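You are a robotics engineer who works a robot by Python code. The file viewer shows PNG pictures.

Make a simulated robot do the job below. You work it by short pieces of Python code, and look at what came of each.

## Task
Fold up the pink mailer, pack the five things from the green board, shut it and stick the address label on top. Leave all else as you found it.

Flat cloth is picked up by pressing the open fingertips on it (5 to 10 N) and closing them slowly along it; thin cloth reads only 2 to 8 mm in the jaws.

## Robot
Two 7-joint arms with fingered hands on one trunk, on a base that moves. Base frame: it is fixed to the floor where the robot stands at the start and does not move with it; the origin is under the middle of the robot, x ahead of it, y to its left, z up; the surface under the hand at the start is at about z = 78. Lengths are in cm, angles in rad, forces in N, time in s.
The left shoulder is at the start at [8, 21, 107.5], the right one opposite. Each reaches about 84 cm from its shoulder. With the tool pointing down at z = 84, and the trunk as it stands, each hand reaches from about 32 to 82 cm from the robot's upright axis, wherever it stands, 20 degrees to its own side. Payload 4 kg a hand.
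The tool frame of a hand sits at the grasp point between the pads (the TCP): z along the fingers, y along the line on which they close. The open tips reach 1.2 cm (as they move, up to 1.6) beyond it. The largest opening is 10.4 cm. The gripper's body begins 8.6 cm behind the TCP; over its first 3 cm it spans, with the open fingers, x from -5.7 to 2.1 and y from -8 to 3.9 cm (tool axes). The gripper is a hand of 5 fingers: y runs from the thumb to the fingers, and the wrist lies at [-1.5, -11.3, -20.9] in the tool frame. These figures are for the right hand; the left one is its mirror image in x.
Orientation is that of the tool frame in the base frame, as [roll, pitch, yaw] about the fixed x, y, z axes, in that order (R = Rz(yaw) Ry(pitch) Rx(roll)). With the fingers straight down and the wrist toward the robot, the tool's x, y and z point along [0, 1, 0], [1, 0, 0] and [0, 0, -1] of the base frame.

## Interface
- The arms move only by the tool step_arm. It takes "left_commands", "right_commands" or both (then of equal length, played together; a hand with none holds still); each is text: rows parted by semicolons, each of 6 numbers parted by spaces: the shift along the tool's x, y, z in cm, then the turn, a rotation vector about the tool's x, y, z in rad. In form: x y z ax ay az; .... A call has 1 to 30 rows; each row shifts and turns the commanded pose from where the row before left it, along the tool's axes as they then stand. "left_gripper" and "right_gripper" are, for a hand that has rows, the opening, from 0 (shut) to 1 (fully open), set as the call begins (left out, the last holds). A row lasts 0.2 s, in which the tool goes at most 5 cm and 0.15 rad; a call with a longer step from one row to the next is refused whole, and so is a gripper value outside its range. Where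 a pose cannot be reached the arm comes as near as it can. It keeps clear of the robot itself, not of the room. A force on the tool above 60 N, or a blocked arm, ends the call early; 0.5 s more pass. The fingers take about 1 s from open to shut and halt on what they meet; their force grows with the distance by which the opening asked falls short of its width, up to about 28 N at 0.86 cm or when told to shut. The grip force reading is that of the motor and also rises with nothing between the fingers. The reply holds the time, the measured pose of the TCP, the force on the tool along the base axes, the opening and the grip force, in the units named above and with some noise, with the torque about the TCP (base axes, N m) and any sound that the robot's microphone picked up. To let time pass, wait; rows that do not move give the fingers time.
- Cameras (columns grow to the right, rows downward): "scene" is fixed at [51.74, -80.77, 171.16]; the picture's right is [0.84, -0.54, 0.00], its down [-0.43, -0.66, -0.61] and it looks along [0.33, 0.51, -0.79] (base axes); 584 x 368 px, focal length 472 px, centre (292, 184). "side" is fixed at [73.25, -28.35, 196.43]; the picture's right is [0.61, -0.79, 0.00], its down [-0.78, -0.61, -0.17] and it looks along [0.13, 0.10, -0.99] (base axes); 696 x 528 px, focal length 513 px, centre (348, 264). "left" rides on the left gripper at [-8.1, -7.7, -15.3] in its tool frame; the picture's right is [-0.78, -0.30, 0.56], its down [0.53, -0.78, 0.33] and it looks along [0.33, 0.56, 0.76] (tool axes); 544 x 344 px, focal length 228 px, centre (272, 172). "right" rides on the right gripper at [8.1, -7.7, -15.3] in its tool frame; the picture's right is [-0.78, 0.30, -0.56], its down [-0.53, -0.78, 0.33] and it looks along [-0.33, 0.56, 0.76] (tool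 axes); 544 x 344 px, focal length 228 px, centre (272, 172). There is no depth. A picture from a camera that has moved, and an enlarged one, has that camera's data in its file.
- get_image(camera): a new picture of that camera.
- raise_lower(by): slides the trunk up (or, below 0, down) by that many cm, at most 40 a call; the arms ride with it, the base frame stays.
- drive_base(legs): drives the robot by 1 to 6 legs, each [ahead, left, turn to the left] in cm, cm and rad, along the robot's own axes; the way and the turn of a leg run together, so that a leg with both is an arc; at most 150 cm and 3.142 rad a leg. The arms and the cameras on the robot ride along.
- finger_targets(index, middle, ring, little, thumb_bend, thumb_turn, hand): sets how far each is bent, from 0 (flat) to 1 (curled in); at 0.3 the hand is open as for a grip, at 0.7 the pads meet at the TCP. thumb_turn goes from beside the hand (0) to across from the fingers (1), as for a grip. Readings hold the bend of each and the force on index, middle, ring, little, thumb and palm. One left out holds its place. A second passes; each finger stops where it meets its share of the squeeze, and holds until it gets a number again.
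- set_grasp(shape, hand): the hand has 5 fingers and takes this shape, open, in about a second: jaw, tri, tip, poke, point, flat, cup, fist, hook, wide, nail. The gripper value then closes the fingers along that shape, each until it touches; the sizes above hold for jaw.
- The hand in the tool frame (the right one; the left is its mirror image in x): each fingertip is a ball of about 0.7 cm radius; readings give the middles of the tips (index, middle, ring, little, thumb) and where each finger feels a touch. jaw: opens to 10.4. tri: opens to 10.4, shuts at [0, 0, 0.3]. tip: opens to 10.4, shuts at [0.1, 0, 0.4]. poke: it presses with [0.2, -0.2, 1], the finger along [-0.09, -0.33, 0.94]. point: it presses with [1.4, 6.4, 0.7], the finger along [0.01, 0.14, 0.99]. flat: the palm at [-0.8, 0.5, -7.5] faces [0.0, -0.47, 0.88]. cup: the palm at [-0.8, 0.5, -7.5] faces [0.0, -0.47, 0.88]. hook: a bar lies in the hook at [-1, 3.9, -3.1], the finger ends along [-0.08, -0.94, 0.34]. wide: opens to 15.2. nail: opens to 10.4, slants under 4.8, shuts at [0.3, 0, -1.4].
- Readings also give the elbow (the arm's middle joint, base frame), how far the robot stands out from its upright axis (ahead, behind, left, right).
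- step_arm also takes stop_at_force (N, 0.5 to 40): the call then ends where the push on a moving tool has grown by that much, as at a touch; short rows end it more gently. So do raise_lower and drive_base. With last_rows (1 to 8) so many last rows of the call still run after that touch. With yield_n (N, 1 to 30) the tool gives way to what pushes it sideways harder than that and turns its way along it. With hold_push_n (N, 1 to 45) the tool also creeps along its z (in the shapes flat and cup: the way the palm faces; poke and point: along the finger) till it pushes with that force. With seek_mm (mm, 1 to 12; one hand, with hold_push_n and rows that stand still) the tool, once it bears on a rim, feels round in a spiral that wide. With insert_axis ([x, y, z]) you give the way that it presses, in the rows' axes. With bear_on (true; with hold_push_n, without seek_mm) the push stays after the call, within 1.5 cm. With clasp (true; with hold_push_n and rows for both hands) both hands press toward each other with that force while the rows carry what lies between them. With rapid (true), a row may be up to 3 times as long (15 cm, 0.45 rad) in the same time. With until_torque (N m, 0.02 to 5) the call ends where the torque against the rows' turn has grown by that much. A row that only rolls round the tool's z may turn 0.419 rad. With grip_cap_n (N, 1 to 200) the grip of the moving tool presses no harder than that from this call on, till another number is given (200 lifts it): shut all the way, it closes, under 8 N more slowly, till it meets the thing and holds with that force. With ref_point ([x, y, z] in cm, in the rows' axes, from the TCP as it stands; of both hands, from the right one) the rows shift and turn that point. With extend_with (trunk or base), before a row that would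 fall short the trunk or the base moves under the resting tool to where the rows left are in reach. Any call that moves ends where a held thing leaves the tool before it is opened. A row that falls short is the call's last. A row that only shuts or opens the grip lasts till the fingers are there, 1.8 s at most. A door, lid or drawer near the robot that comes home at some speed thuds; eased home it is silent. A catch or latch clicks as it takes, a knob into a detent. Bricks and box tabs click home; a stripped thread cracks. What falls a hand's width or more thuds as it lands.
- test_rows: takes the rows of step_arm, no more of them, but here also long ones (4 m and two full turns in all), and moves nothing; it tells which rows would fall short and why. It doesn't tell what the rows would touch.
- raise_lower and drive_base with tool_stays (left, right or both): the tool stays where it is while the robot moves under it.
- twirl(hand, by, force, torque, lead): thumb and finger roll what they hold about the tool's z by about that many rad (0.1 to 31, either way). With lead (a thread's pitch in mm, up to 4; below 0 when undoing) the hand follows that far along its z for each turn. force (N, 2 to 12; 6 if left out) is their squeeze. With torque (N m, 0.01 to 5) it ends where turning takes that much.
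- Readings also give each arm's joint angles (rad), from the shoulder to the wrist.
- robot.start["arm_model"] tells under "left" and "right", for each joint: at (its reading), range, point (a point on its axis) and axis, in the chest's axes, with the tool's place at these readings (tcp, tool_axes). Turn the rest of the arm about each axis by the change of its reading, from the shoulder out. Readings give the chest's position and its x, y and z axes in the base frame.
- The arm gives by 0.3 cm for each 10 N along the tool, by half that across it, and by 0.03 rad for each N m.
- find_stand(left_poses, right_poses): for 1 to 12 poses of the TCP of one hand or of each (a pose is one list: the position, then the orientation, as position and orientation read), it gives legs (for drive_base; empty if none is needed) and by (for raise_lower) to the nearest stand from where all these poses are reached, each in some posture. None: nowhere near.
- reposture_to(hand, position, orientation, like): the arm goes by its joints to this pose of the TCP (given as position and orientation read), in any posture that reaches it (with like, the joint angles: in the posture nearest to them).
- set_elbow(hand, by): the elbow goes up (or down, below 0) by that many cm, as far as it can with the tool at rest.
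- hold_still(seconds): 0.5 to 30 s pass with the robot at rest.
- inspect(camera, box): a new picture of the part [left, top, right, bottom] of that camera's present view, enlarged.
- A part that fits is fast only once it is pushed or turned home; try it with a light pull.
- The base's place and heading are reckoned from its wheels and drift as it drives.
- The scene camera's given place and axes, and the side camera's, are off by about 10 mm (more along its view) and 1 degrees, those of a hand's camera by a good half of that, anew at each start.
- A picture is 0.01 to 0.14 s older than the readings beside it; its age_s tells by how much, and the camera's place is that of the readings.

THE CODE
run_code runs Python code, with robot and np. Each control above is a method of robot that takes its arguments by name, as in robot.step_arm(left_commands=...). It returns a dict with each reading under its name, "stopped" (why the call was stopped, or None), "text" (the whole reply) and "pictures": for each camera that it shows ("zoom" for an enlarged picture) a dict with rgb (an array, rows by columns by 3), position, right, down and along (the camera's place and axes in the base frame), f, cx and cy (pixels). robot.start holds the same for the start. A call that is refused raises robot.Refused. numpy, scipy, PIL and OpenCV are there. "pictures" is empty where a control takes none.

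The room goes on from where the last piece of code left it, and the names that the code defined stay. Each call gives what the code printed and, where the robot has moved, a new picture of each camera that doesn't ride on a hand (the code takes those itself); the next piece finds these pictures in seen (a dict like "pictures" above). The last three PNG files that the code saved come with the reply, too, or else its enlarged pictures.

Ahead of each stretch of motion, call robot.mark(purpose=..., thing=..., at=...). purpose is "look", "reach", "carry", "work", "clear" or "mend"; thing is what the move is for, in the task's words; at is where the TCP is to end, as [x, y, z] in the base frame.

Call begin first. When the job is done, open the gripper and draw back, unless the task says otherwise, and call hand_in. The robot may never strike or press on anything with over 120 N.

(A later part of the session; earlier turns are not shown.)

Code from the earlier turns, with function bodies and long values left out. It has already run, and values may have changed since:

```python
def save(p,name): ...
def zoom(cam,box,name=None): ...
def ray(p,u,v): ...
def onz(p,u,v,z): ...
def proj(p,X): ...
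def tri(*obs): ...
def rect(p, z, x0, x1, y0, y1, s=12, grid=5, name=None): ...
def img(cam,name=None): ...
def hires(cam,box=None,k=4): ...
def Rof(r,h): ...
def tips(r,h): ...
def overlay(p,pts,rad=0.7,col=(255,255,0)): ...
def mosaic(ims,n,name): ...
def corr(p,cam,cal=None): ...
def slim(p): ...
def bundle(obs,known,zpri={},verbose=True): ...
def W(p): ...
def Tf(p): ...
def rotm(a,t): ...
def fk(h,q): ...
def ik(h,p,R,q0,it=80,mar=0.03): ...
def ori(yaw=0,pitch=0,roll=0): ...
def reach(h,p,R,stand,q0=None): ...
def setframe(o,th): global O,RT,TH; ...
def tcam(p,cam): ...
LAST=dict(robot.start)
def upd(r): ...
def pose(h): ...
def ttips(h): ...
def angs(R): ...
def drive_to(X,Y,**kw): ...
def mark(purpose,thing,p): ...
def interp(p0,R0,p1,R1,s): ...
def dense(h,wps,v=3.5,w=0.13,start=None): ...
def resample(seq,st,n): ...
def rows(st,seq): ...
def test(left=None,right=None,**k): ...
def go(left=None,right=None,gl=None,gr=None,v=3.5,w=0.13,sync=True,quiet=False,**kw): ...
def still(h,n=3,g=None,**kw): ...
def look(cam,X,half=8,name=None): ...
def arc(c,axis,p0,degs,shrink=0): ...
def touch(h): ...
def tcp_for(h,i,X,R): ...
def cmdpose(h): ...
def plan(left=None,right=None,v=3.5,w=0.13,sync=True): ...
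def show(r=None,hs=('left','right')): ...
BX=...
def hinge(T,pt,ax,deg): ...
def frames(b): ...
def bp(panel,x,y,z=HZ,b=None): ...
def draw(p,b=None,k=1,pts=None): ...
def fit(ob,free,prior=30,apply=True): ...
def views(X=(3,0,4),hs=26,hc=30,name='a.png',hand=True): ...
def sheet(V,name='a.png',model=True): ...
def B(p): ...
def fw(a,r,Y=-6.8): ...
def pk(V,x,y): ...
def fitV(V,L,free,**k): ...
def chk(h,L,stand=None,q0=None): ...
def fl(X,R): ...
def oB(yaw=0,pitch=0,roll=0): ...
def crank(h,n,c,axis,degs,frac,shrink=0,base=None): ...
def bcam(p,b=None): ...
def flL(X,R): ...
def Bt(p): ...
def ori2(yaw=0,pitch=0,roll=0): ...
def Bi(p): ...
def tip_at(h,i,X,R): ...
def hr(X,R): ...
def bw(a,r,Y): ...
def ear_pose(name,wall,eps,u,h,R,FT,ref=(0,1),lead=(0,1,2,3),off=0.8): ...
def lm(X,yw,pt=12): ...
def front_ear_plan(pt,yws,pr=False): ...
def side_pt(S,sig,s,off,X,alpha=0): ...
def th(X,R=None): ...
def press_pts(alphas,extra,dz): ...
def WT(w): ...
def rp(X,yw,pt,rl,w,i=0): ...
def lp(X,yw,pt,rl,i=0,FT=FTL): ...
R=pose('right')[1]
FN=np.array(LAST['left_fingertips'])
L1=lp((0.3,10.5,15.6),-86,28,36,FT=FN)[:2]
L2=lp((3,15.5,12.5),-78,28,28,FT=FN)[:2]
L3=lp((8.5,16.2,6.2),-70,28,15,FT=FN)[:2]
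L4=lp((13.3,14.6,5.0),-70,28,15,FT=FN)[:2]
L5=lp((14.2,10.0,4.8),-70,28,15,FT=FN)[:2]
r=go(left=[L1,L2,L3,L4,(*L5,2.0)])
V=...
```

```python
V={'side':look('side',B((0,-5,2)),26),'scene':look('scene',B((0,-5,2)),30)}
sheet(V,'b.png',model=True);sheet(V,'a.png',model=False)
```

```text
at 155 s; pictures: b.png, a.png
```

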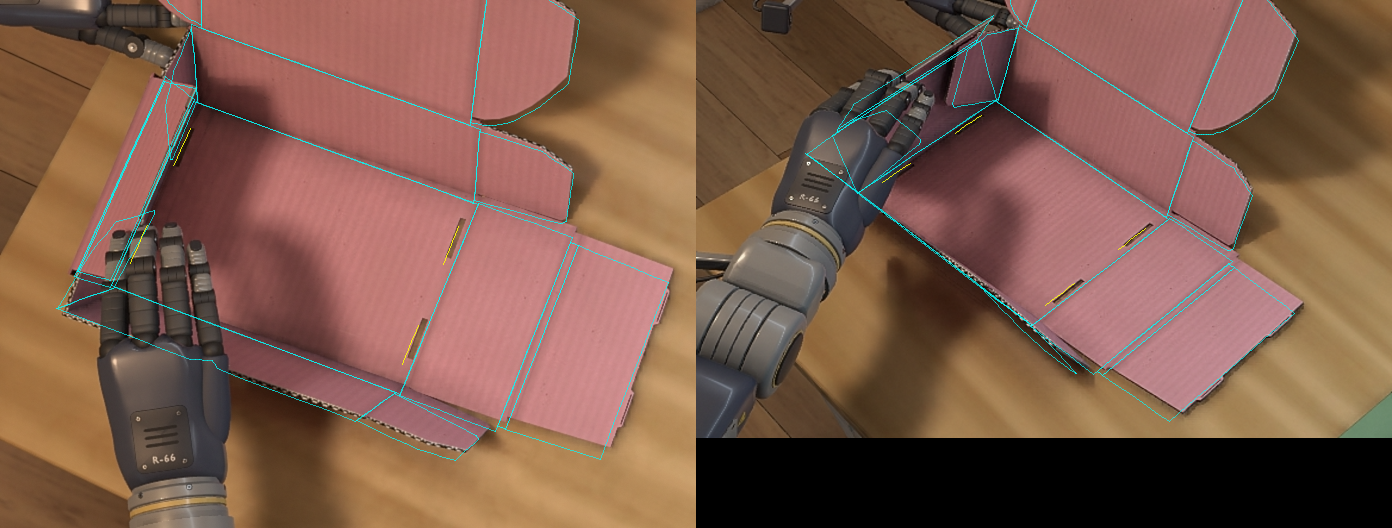

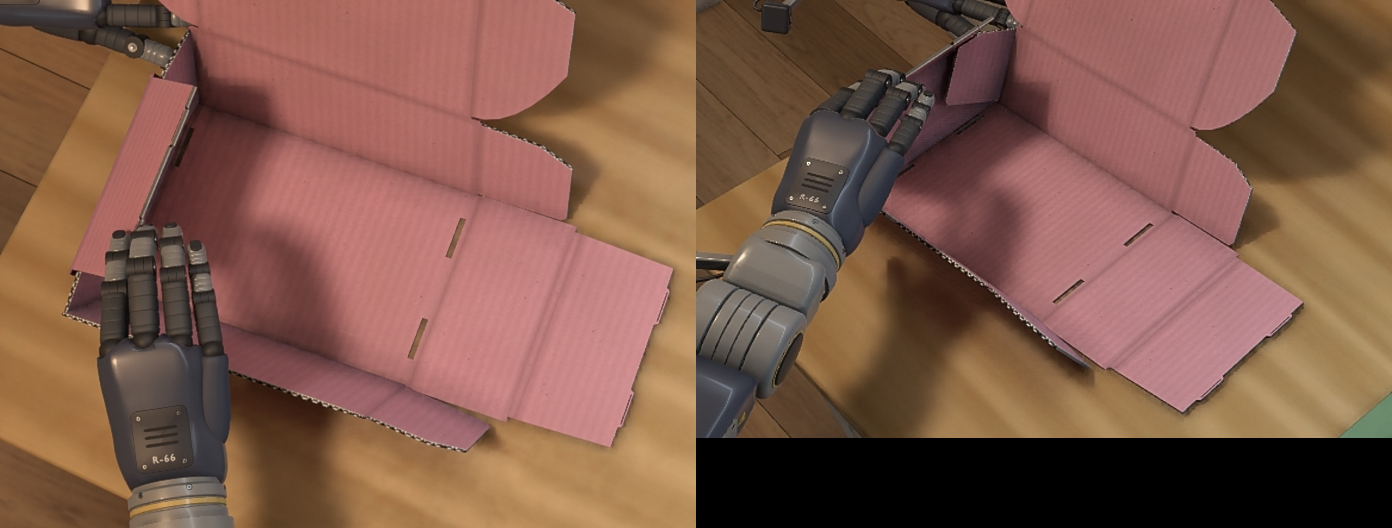

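```python
L=[(462,219,'base',5.6,-11.2,.25),(449,257,'base',2.5,-11.2,.25),(424,319,'base',-2.5,-11.2,.25),(411,359,'base',-5.6,-11.2,.25),(191,129,'base',5.6,11.2,.25),(177,166,'base',2.5,11.2,.25),
(672,268,'uR',7.08,-27.74,.25),(611,446,'uR',-7.08,-27.74,.25),(1303,303,'uR',7.08,-27.74,.25),(1183,411,'uR',-7.08,-27.74,.25),
(1150,225,'base',5.6,-11.2,.25),(1126,244,'base',2.5,-11.2,.25),(1082,281,'base',-2.5,-11.2,.25),(1055,302,'base',-5.6,-11.2,.25),
(65,315,'front',-15.35,11.55),(190,30,'back',15.45,11.55),(1015,28,'back',15.45,11.55),(72,272,'sL',-7.82,19.65),(154,74,'sL',7.82,19.65),(197,87,'uL',7.08,27.74),(994,18,'uL',7.08,27.74),(947,104,'eBL',8.15,18.7)]
fitV(V,L,['x','y','yaw','aF','aB','eBL','sL','tL','uL','sR'])
print([Bi(bp(*a)).round(2) for a in(('sL',0,19.65),('tL',0,20.3),('uL',0,27.74),('uR',0,-27.74))])
print(Bi(ttips('left')).round(2));print(Bi(ttips('right')).round(2))
from scipy.optimize import brentq
def rsolve(Yi,zi,Xt,zt,yw,rl,w=10.0,T_=None):
    T_=WT(w) if T_ is None else T_
    pt=brentq(lambda a:(ori2(yw,a,rl)@(T_[0]-T_[4]))[2]-(zi-zt),-60,80)
    d=ori2(yw,pt,rl)@(T_[0]-T_[4]);R=ori2(BX['yaw']+yw,pt,rl);p=B((Xt+d[0],Yi,zi))-R@T_[0]
    return p,R,pt,Bi(p+T_@R.T)
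for a in[(6.5,13.9,-8.7,5.6,18,12),(5.4,11.9,-8.7,5.5,15,12),(4.9,10.4,-8.7,5.3,12,12),(5.2,8.9,-8.7,5.2,10,12),(6.0,5.9,-8.7,5,10,15),(7.8,3.5,-8.7,4.5,10,20),(10.2,3.2,-8.7,4.2,10,22)]:
    p,R,pt,T_=rsolve(*a);print(round(pt),T_.round(1).tolist());chk('right',[('',p,R)])
```

```text
{'x': 1.13, 'y': 7.85, 'yaw': 5.93, 'aF': 67.74, 'aB': 54.82, 'eBL': 100.31, 'sL': 90.85, 'tL': 33.27, 'uL': 13.27, 'sR': 1.07} res(mm) [0.6 0.4 0.9 0.8 0.1 1.  0.9 0.7 1.1 0.8 1.3 1.4 0.6 0.9 1.8 3.4 3.1 2.8 0.7 0.5 0.3 1.2]
[array([-0.  , 11.78,  7.9 ]), array([-0.  , 11.42,  8.44]), array([ 0.  ,  5.94, 13.47]), array([  0.  , -27.74,   0.44])]
[[14.17  9.98  4.88]
 [16.61  9.58  5.44]
 [18.28 11.21  6.03]
 [19.49 14.29  6.63]
 [ 9.99 13.47  4.28]]
[[ -4.4    6.56  13.9 ]
 [ -3.41   5.13  13.75]
 [ -2.9    3.62  13.78]
 [ -3.35   1.38  14.57]
 [-11.68   4.02   5.74]]
47 [[-0.8, 6.5, 13.9], [-0.3, 5.0, 13.5], [0.1, 3.2, 13.5], [-0.9, 1.1, 14.2], [-8.7, 5.2, 5.6]]
right  err 0.0 margin 0.63 elb [-52. -10.  14.] wr [-24.   1.  15.] [ 0.61 -0.52 -1.07  1.83 -0.11 -0.1  -0.13]
34 [[0.7, 5.4, 11.9], [1.2, 3.8, 11.5], [1.5, 2.1, 11.5], [0.7, 0.1, 12.5], [-8.7, 3.7, 5.5]]
right  err 0.0 margin 0.67 elb [-48. -12.  11.] wr [-22.   1.  19.] [ 0.69 -0.36 -1.25  1.89 -0.41 -0.51  0.29]
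27 [[1.5, 4.9, 10.4], [1.9, 3.3, 10.0], [2.1, 1.6, 10.0], [1.4, -0.4, 11.2], [-8.7, 3.2, 5.3]]
right  err 0.0 margin 0.67 elb [-46. -11.  11.] wr [-20.   1.  21.] [ 0.92 -0.34 -1.47  1.89 -0.4  -0.72  0.29]
19 [[2.1, 5.2, 8.9], [2.4, 3.6, 8.5], [2.7, 1.9, 8.5], [2.1, -0.1, 9.8], [-8.7, 3.5, 5.2]]
right  err 0.0 margin 0.65 elb [-46.  -5.  13.] wr [-18.   2.  23.] [ 1.17 -0.51 -1.6   1.86 -0.38 -0.85  0.09]
4 [[2.5, 6.0, 5.9], [2.8, 4.4, 5.4], [3.2, 2.7, 5.3], [3.1, 0.7, 6.7], [-8.7, 3.6, 5.0]]
right  err 0.0 margin 0.38 elb [-42.   1.  16.] wr [-13.   2.  25.] [ 1.48 -0.71 -1.7   1.75 -0.35 -1.13 -0.15]
-6 [[2.4, 7.8, 3.5], [2.6, 6.3, 2.8], [3.1, 4.6, 2.6], [3.4, 2.5, 3.9], [-8.7, 4.8, 4.5]]
right  err 0.0 margin 0.21 elb [-38.   4.  18.] wr [-9.  2. 24.] [ 1.66 -0.81 -1.73  1.61 -0.35 -1.28 -0.22]
-6 [[2.4, 10.2, 3.2], [2.6, 8.7, 2.5], [3.1, 7.0, 2.2], [3.3, 4.9, 3.4], [-8.7, 7.2, 4.2]]
right  err 0.0 margin 0.22 elb [-38.   4.  19.] wr [-9.  4. 24.] [ 1.65 -0.82 -1.74  1.56 -0.34 -1.24 -0.17]
at 155 s; pictures: none, as the robot has not moved
```

```python
FN=np.array(LAST['left_fingertips'])
La=lp((13.0,9.8,4.9),-71,28,15,FT=FN)[:2]
Lb=lp((11.3,9.6,5.2),-71,28,15,FT=FN)[:2]
Lc=lp((9.65,9.35,5.5),-70,28,15,FT=FN)[:2]
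Ra=cmdpose('right')
Rc_=rsolve(6.5,13.85,-8.8,5.6,18,12)[:2]
Rb=interp(*Ra,*Rc_,0.5)
Ls=dense('left',[(*La,0.6)],start=cmdpose('left'))
seqL=Ls+[interp(*La,*Lb,t) for t in(1/3,2/3,1)]+[interp(*Lb,*Lc,t) for t in(1/3,2/3,1)]
seqR=[Ra]*len(Ls)+[interp(*Ra,*Rc_,t) for t in np.arange(1,7)/6]
mark('work','pink mailer: front and back wall upright',Rc_[0])
r=go(left=seqL,right=seqR,v=5,w=0.15,stop_at_force=14)
print(Bi(ttips('left')).round(2));print(Bi(ttips('right')).round(2))
V={'side':look('side',B((0,0,4)),24),'scene':look('scene',B((0,2,5)),24),'right':look('right',B((-3,8,7)),14),'left':look('left',B((3,12,6)),18)}
sheet(V,'b.png',model=True);sheet(V,'a.png',model=False)
```

```text
left t=158.4 [ 9.07 25.91 -0.73] ypr [-71.7  26.9  16.9] F [1.3 0.7 0.6] w 0.0 ff [1.3, 0.0, 0.0, 0.0, 0.1, 0.0] elb [-31.  46.  20.] touch [(0, array([ 8.35, 19.32,  5.42]))]
right t=158.4 [-4.38 12.95  9.98] ypr [11.8 45.5 17. ] F [-2.1  0.2  1.7] w 9.62 ff [0.0, 1.4, 0.0, 0.0, 1.2, 0.0] elb [-52. -11.  13.] touch [(1, array([ 0.46, 12.61, 13.27])), (4, array([-7.49, 12.24,  5.83]))]
[[ 9.84  9.4   5.15]
 [12.08  8.95  5.95]
 [13.69 10.64  6.55]
 [14.79 13.77  7.15]
 [ 5.47 12.48  4.71]]
[[-1.35  6.8  13.48]
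 [-0.24  5.28 13.82]
 [-0.7   3.52 12.96]
 [-1.05  1.5  13.73]
 [-8.87  5.31  5.64]]
at 158 s; pictures: scene, side, b.png, a.png
```

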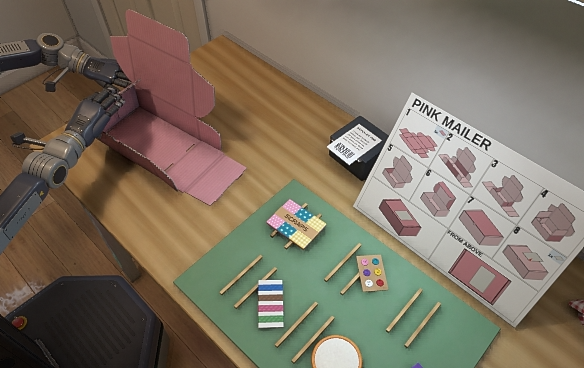

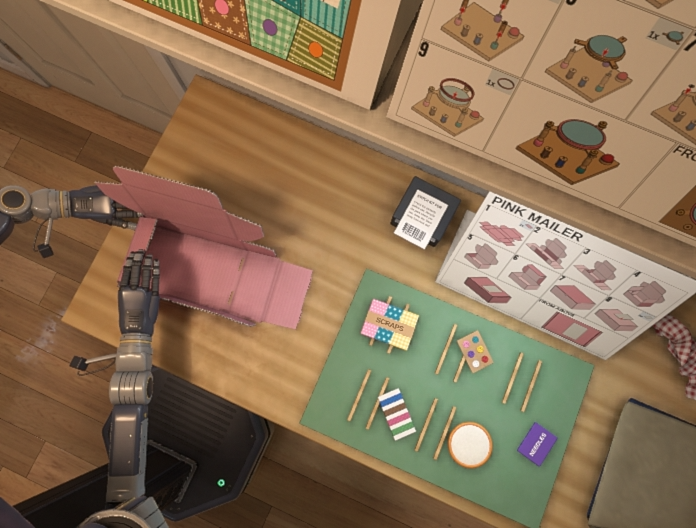

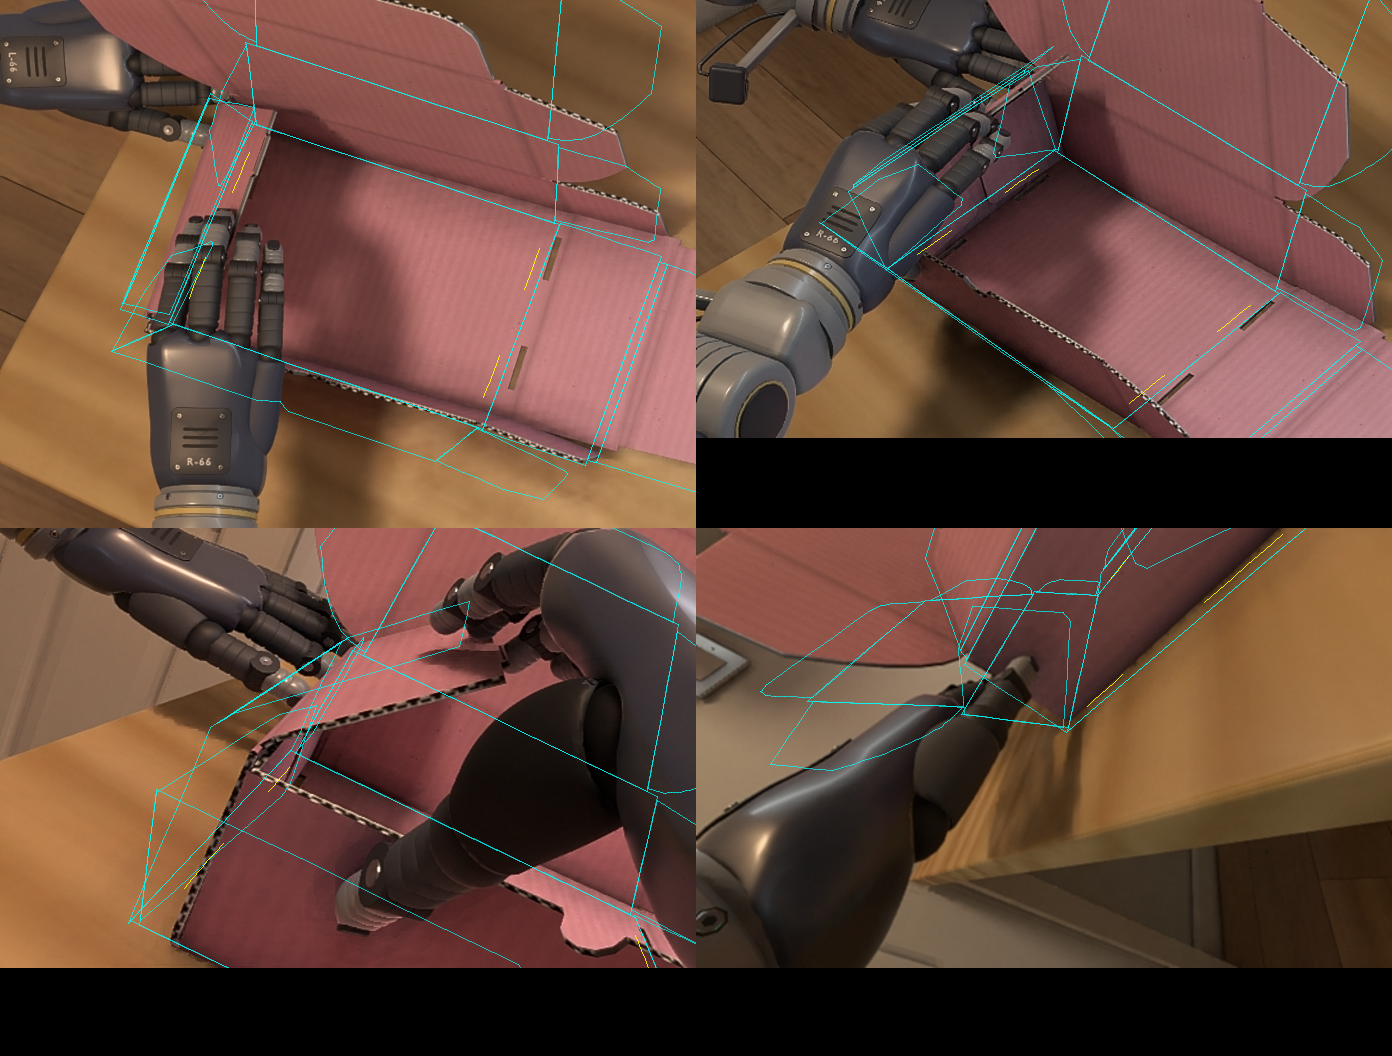

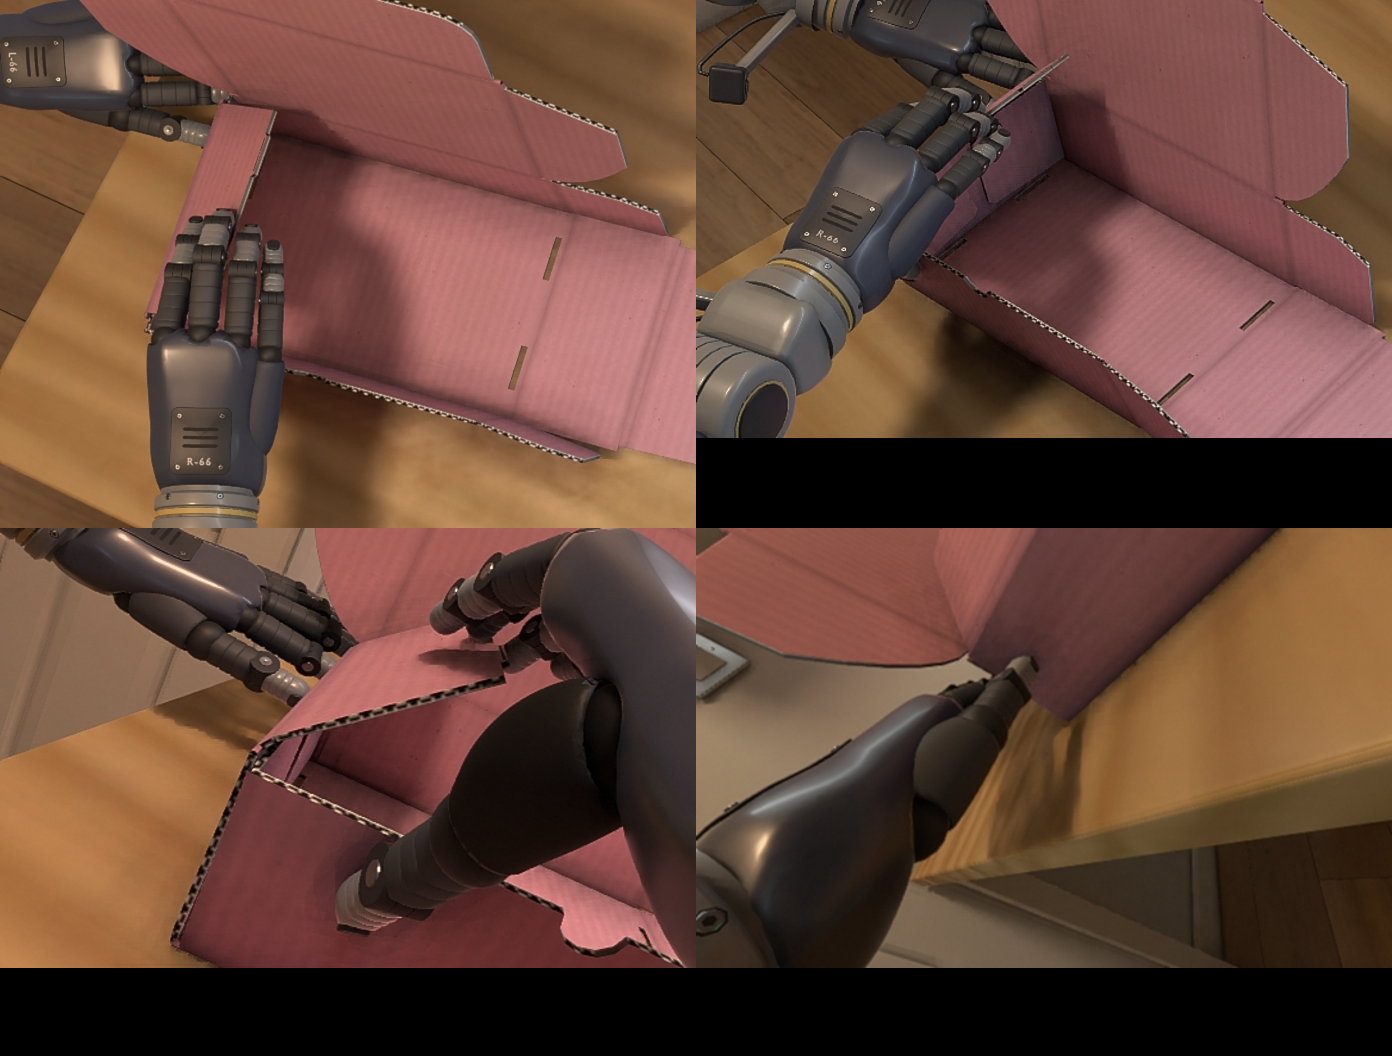

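```python
BX.update(aF=88,aB=88,eFL=90,eBL=90)
L=[(558,238,'base',5.6,-11.2,.25),(546,279,'base',2.5,-11.2,.25),(524,346,'base',-2.5,-11.2,.25),(511,389,'base',-5.6,-11.2,.25),
(1272,301,'base',5.6,-11.2,.25),(1242,329,'base',2.5,-11.2,.25),(1191,375,'base',-2.5,-11.2,.25),(1048,175,'base',5.6,11.2,.25),(1019,194,'base',2.5,11.2,.25),(964,241,'base',-2.5,11.2,.25),
(253,769,'front',-15.35,11.55),(177,943,'base',-7.8,11.9),(1063,721,'base',7.8,11.9),(968,655,'sL',7.82,19.65),(277,112,'uL',7.08,27.74),(1069,57,'uL',7.08,27.74),(503,679,'uL',-7.08,27.74),(217,103,'sL',7.82,19.65),
(553,183,'back',15.45,-11.55),(1276,199,'back',15.45,-11.55),(978,294,'front',-14.3,0),(982,178,'eBL',8.15,18.7)]
fitV(V,L[:-1],['x','y','yaw','aF','aB','sL','tL','uL'])
print([Bi(bp(*a)).round(2) for a in(('sL',0,19.65),('tL',0,20.3),('uL',0,27.74))])
print(Bi(ttips('left')).round(2));print(Bi(ttips('right')).round(2))
sheet(V,'b.png',model=True)
```

```text
{'x': 1.86, 'y': 6.63, 'yaw': 8.84, 'aF': 82.15, 'aB': 86.91, 'sL': 88.64, 'tL': 36.77, 'uL': 16.93} res(mm) [0.2 0.6 0.4 0.5 0.8 0.3 0.2 0.3 4.  1.6 1.1 1.2 4.1 2.1 1.6 0.3 1.6 4.7 0.9 5.7 2. ]
[array([ 0.  , 12.08,  7.9 ]), array([ 0.  , 11.71,  8.43]), array([ 0.  ,  5.82, 12.97])]
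[[ 9.78 10.2   5.15]
 [12.    9.64  5.95]
 [13.68 11.25  6.55]
 [14.94 14.32  7.15]
 [ 5.57 13.51  4.71]]
[[-1.53  8.17 13.48]
 [-0.5   6.6  13.82]
 [-1.05  4.87 12.96]
 [-1.5   2.86 13.73]
 [-9.12  7.07  5.64]]
at 158 s; pictures: b.png
```

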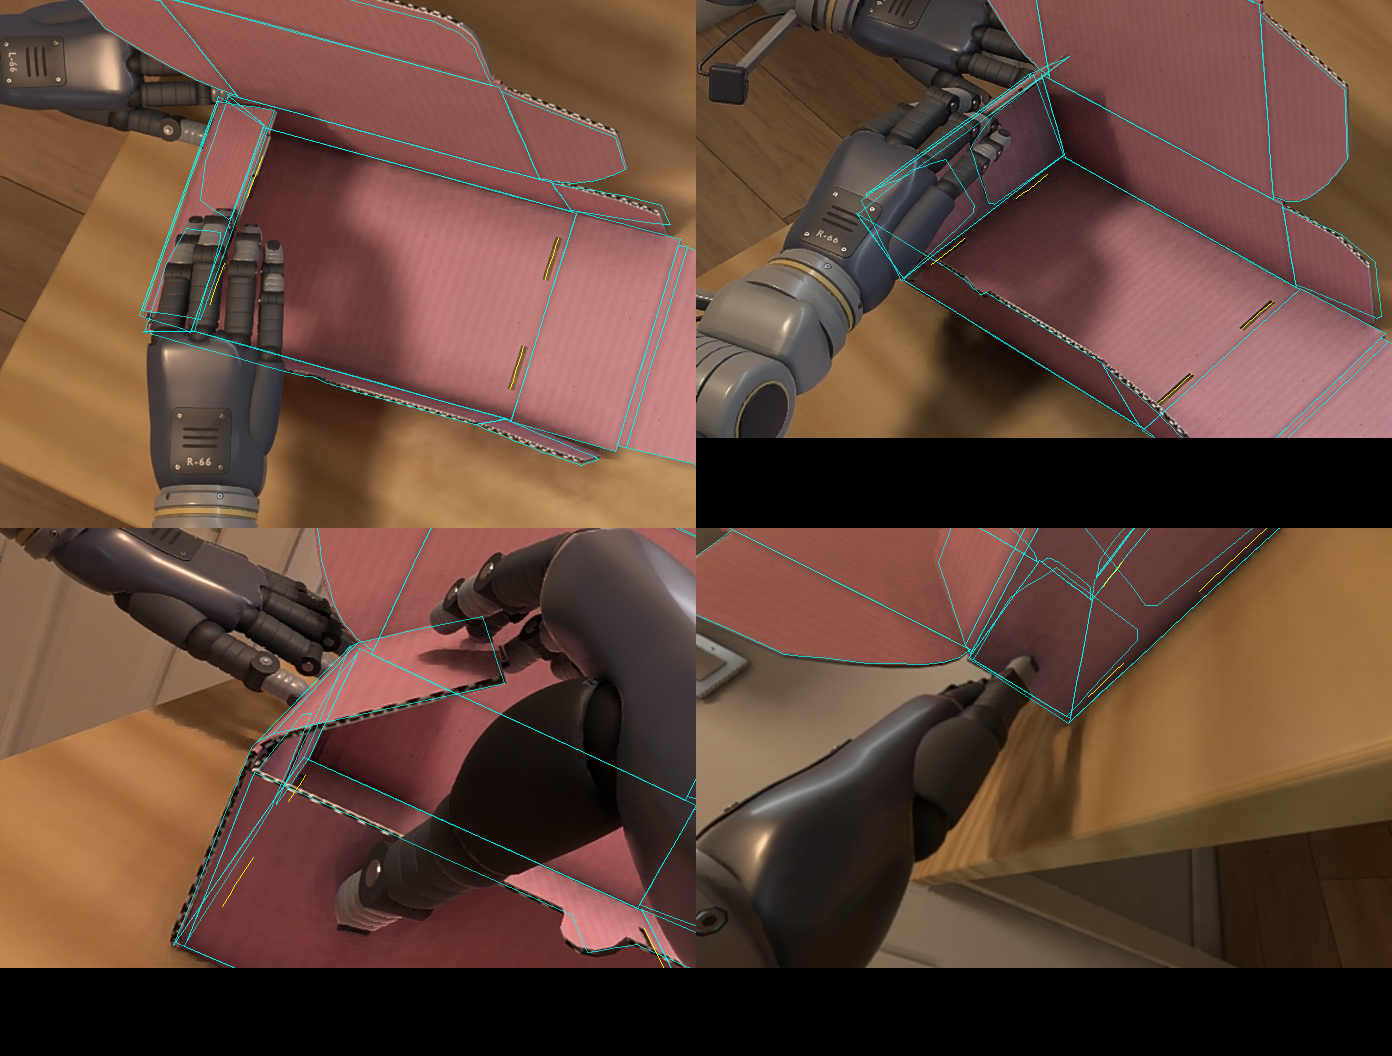

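```python
print(LAST['right_fingertips'],LAST['right_joint angles'])
TR=WT(9.7)
def fl(al,r,off=0.93,sig=90):
    t=0.6*al;s=np.radians(sig);h=np.array([11.9,0.15])+7.75*np.array([np.cos(s),np.sin(s)])+0.65*np.array([np.cos(s+np.radians(t)),np.sin(s+np.radians(t))])
    a=np.radians(al);return h+r*np.array([-np.sin(a),np.cos(a)])+off*np.array([np.cos(a),np.sin(a)])
seq=[]
for al,rm,yw,rl,zt in[(60,7.1,15,12,5.7),(70,7.0,15,12,5.7),(80,6.8,14,12,5.6),(90,6.6,14,12,5.5)]:
    m=fl(al,rm);p,R,pt,T_=rsolve(m[0]+1.58,m[1]+0.38,-8.6,zt,yw,rl,T_=TR);seq.append((p,R));print(al,round(pt),m.round(1),T_.round(1).tolist())
for al,ri,yw,rl,zt in[(102,5.0,14,12,5.4),(114,5.0,14,13,5.3),(126,5,14,15,5.1),(138,5,14,17,4.9),(150,5,14,19,4.7),(162,5,14,21,4.5),(172,5,14,22,4.4),(180,5,14,22,4.4)]:
    m=fl(al,ri);p,R,pt,T_=rsolve(m[0],m[1],-8.6,zt,yw,rl,T_=TR);seq.append((p,R));print(al,round(pt),m.round(1),T_.round(1).tolist())
test(right=seq)
```

```text
[[0.69, 5.09, 0.41], [-0.99, 6.0, 0.35], [-2.66, 4.94, 0.0], [-4.28, 5.1, -1.48], [-0.01, -5.85, 0.24]] [0.571, -0.496, -1.073, 1.836, -0.321, -0.117, 0.099]
60 43 [ 5.8 12.8] [[-0.3, 7.4, 13.2], [0.2, 5.8, 12.7], [0.4, 4.1, 12.7], [-0.5, 2.1, 13.6], [-8.6, 6.2, 5.7]]
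70 35 [ 5.2 11.7] [[0.5, 6.8, 12.0], [1.0, 5.2, 11.6], [1.3, 3.5, 11.6], [0.5, 1.5, 12.7], [-8.6, 5.1, 5.7]]
80 28 [ 4.9 10.4] [[1.1, 6.5, 10.8], [1.6, 4.9, 10.4], [1.9, 3.2, 10.4], [1.3, 1.2, 11.6], [-8.6, 4.5, 5.6]]
90 22 [4.8 9.2] [[1.6, 6.4, 9.6], [2.0, 4.8, 9.2], [2.4, 3.1, 9.2], [1.9, 1.1, 10.5], [-8.6, 4.1, 5.5]]
102 14 [6.2 8.1] [[2.0, 6.2, 8.1], [2.4, 4.7, 7.6], [2.8, 3.0, 7.7], [2.6, 1.0, 9.1], [-8.6, 3.6, 5.4]]
114 9 [6.3 7. ] [[2.1, 6.3, 7.0], [2.5, 4.8, 6.5], [3.0, 3.1, 6.5], [2.9, 1.1, 7.9], [-8.6, 3.4, 5.3]]
126 4 [6.7 5.9] [[2.1, 6.7, 5.9], [2.5, 5.1, 5.3], [3.0, 3.4, 5.3], [3.1, 1.5, 6.7], [-8.6, 3.6, 5.1]]
138 0 [7.2 4.9] [[2.1, 7.2, 4.9], [2.5, 5.7, 4.3], [3.0, 4.0, 4.2], [3.3, 2.0, 5.5], [-8.6, 3.9, 4.9]]
150 -4 [7.9 4. ] [[2.0, 7.9, 4.0], [2.4, 6.4, 3.4], [2.9, 4.8, 3.2], [3.3, 2.8, 4.5], [-8.6, 4.4, 4.7]]
162 -7 [8.8 3.4] [[1.9, 8.8, 3.4], [2.3, 7.3, 2.7], [2.8, 5.7, 2.4], [3.3, 3.7, 3.6], [-8.6, 5.1, 4.5]]
172 -9 [9.7 2.9] [[1.8, 9.7, 2.9], [2.2, 8.2, 2.2], [2.8, 6.5, 1.9], [3.3, 4.5, 3.1], [-8.6, 5.8, 4.4]]
180 -10 [10.4  2.7] [[1.8, 10.4, 2.7], [2.1, 8.9, 2.0], [2.7, 7.2, 1.7], [3.3, 5.2, 2.9], [-8.6, 6.4, 4.4]]
every row is in reach
right fingertips at the last pose, as now bent (base frame): [[64.3, 22.8, 80.7], [65.8, 22.1, 80.0], [66.2, 20.2, 79.8], [67.6, 18.6, 80.7], [56.4, 15.4, 82.4]]
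at 158 s; pictures: scene, side
```

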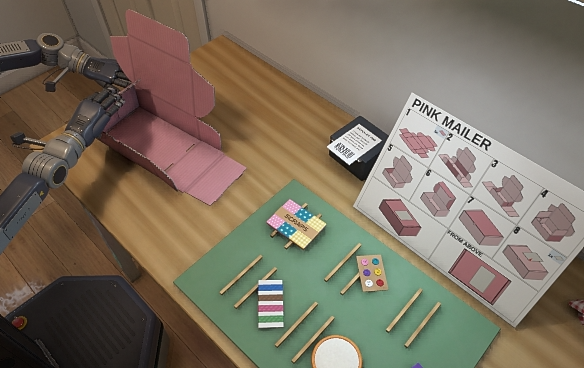

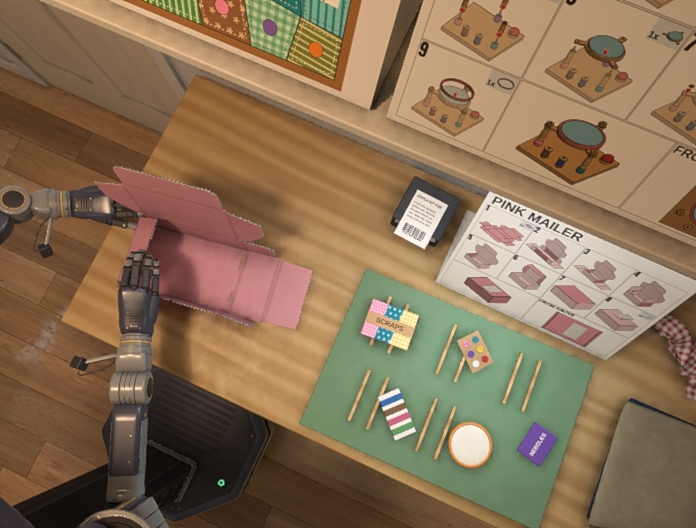

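```python
pl,Rl=cmdpose('left');dl=B((-0.1,-0.55,0))-B((0,0,0))
mark('work','pink mailer: left inner wall',seq[-1][0])
sq=dense('right',[(p,R,1.0) for p,R in seq[:6]],start=cmdpose('right'))
sl=[(pl+dl*min(1,(i+1)/5),Rl) for i in range(len(sq))]
r=go(left=sl,right=sq,v=5,w=0.15,stop_at_force=12)
print(Bi(ttips('left')).round(2));print(Bi(ttips('right')).round(2))
BX.update(tL=68,uL=46,aF=87)
V={'side':look('side',B((0,0,4)),24),'scene':look('scene',B((0,2,5)),24),'right':look('right',B((-3,8,6)),14),'left':look('left',B((3,12,6)),18)}
sheet(V,'b.png',model=True);sheet(V,'a.png',model=False)
```

```text
left t=161.1 [ 8.98 25.22 -0.56] ypr [-72.  27.  17.] F [0.2 0.4 0.7] w 0.0 ff [0.3, 0.0, 0.0, 0.0, 0.0, 0.0] elb [-30.  46.  20.] touch [(0, array([ 8.18, 18.52,  5.4 ]))]
right t=161.1 [-1.83 10.48  6.49] ypr [20.7  8.7 13.1] F [-0.9 -0.8  3.3] w 10.16 ff [1.1, 2.3, 0.0, 0.1, 1.0, 0.0] elb [-40.  -4.  12.] touch [(0, array([ 3.14, 13.28,  6.66])), (1, array([ 3.82, 12.13,  5.98])), (4, array([-5.96,  8.53,  7.77]))]
[[ 9.35  9.5   5.15]
 [11.76  8.97  6.14]
 [13.45 10.57  6.73]
 [14.72 13.64  7.34]
 [ 5.35 12.86  4.88]]
[[ 2.38  6.2   7.1 ]
 [ 2.63  4.52  6.7 ]
 [ 3.2   2.85  6.68]
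 [ 3.17  0.99  8.15]
 [-8.78  3.34  5.44]]
at 161 s; pictures: scene, side, b.png, a.png
```

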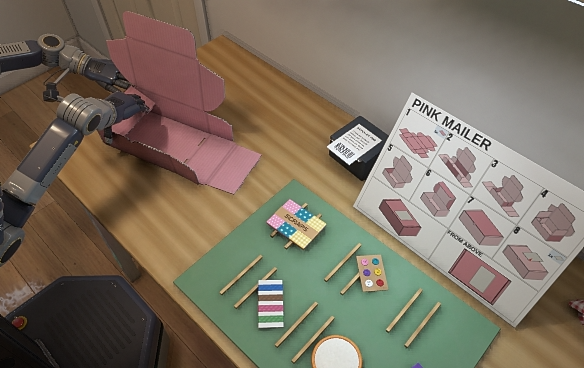

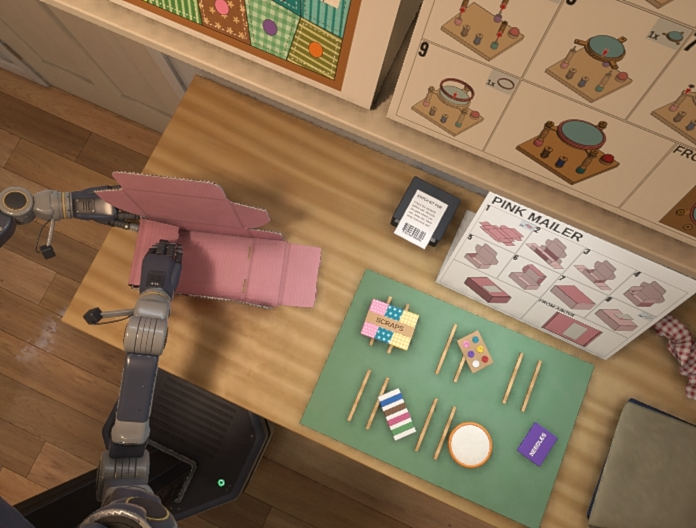

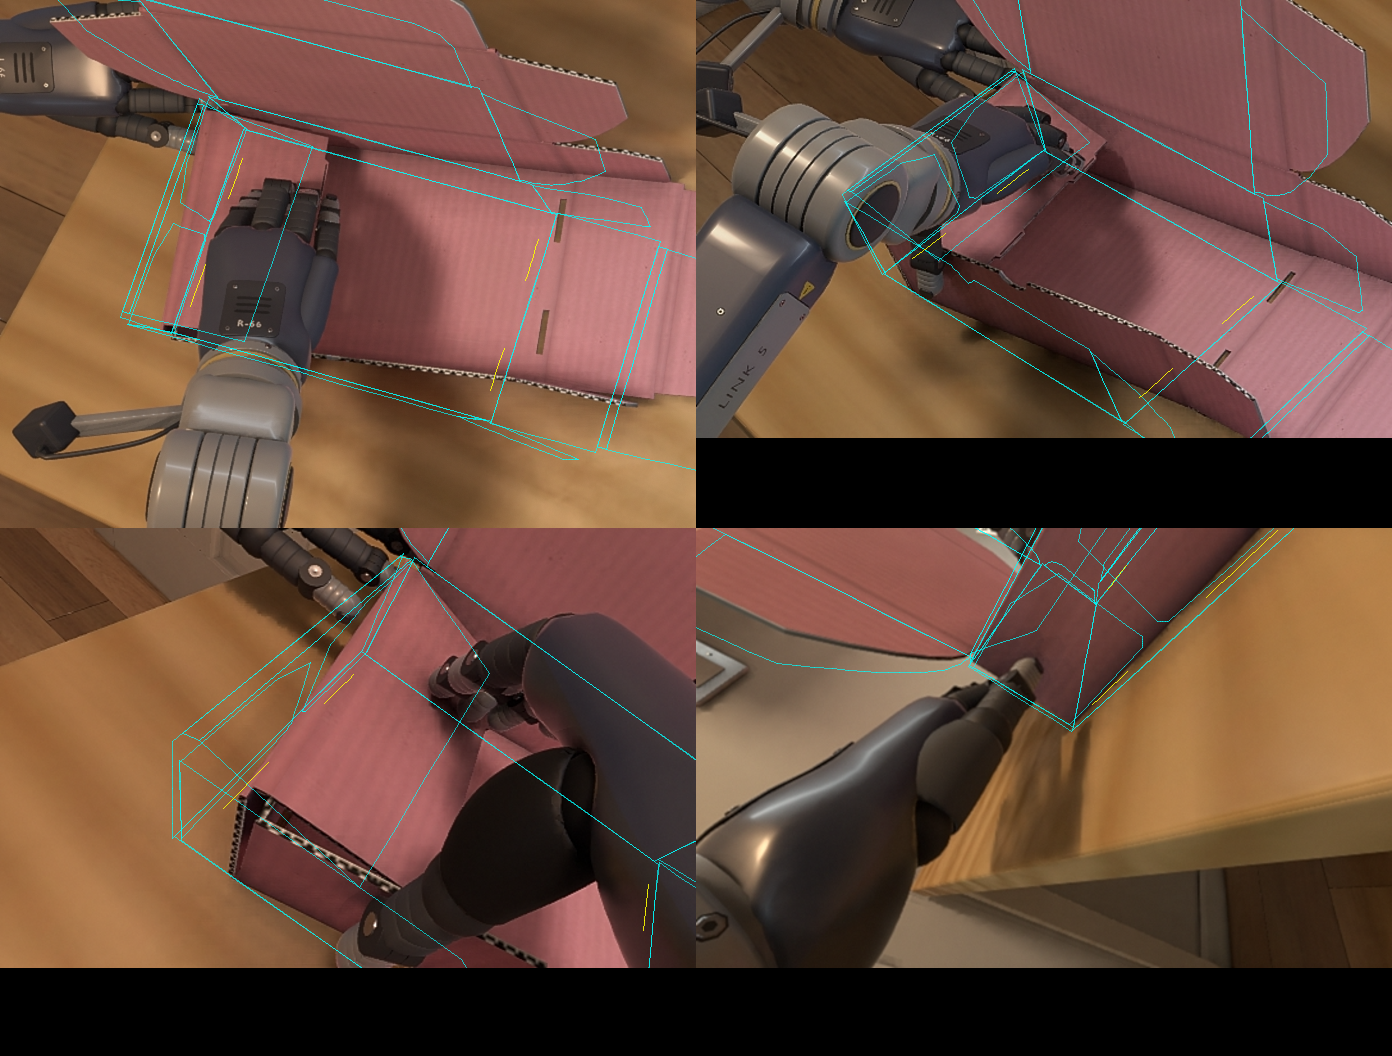

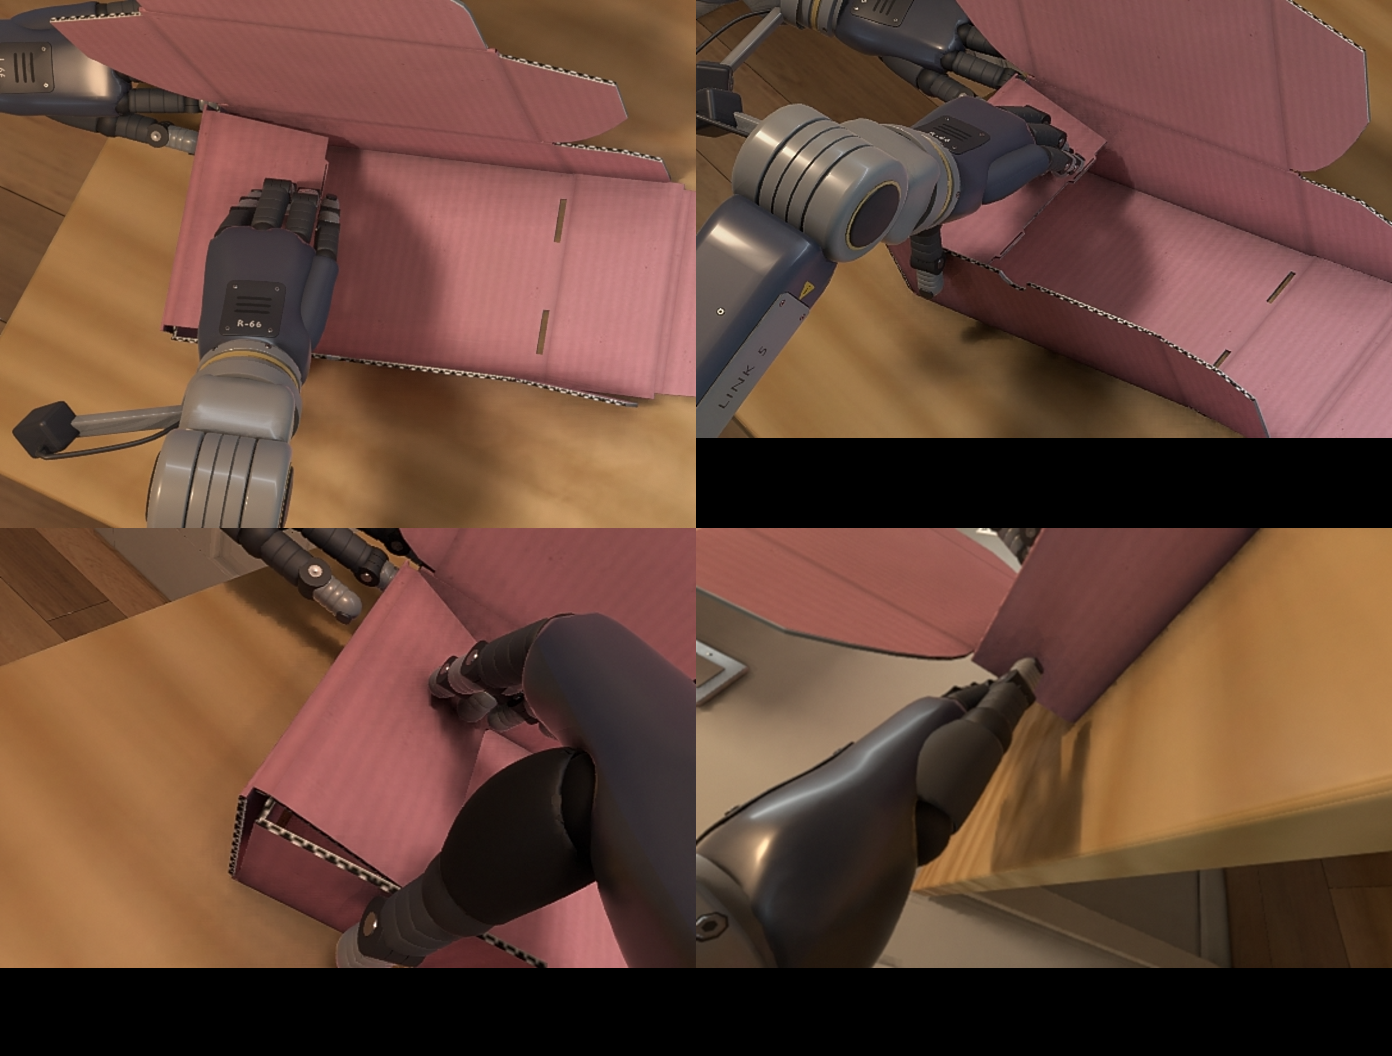

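```python
L=[(563,199,'base',5.6,-11.2,.25),(557,242,'base',2.5,-11.2,.25),(546,310,'base',-2.5,-11.2,.25),(540,353,'base',-5.6,-11.2,.25),
(1293,273,'base',5.6,-11.2,.25),(1269,302,'base',2.5,-11.2,.25),(1227,351,'base',-2.5,-11.2,.25),
(258,823,'front',-15.35,11.55),(232,877,'base',-7.8,11.9),(1070,726,'base',7.8,11.9),(972,659,'sL',7.82,19.65),(328,139,'uL',7.08,27.74),(1105,139,'uL',7.08,27.74),(204,109,'sL',7.82,19.65),(165,327,'sL',-7.82,19.65),(242,797,'sL',-7.82,19.65),
(553,144,'back',15.45,-11.55),(1292,171,'back',15.45,-11.55),(1014,287,'front',-14.3,0),(172,337,'front',-15.35,11.55),(263,791,'tL',-7.4,20.3)]
fitV(V,L,['x','y','yaw','aF','aB','sL','tL','uL'])
print([Bi(bp(*a)).round(2) for a in(('sL',0,19.65),('tL',0,20.3),('uL',0,27.74))])
print(Bi(ttips('left')).round(2));print(Bi(ttips('right')).round(2))
sheet(V,'b.png',model=True)
```

```text
{'x': 3.8, 'y': 5.17, 'yaw': 17.23, 'aF': 85.31, 'aB': 88.67, 'sL': 86.68, 'tL': 84.15, 'uL': 31.65} res(mm) [0.4 0.7 0.7 1.3 0.1 0.4 0.6 0.7 0.5 3.5 0.7 3.  0.2 4.5 4.1 1.3 0.6 5.5 2.5 1.4 3. ]
[array([-0.  , 12.35,  7.89]), array([ 0.  , 11.71,  7.99]), array([-0.  ,  4.83,  5.15])]
[[ 9.21 10.    5.15]
 [11.51  9.13  6.14]
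 [13.42 10.46  6.73]
 [15.13 13.31  7.34]
 [ 5.74 13.91  4.88]]
[[ 1.83  7.75  7.1 ]
 [ 1.83  6.05  6.7 ]
 [ 2.15  4.33  6.68]
 [ 1.86  2.48  8.15]
 [-9.63  6.56  5.44]]
at 161 s; pictures: b.png
```

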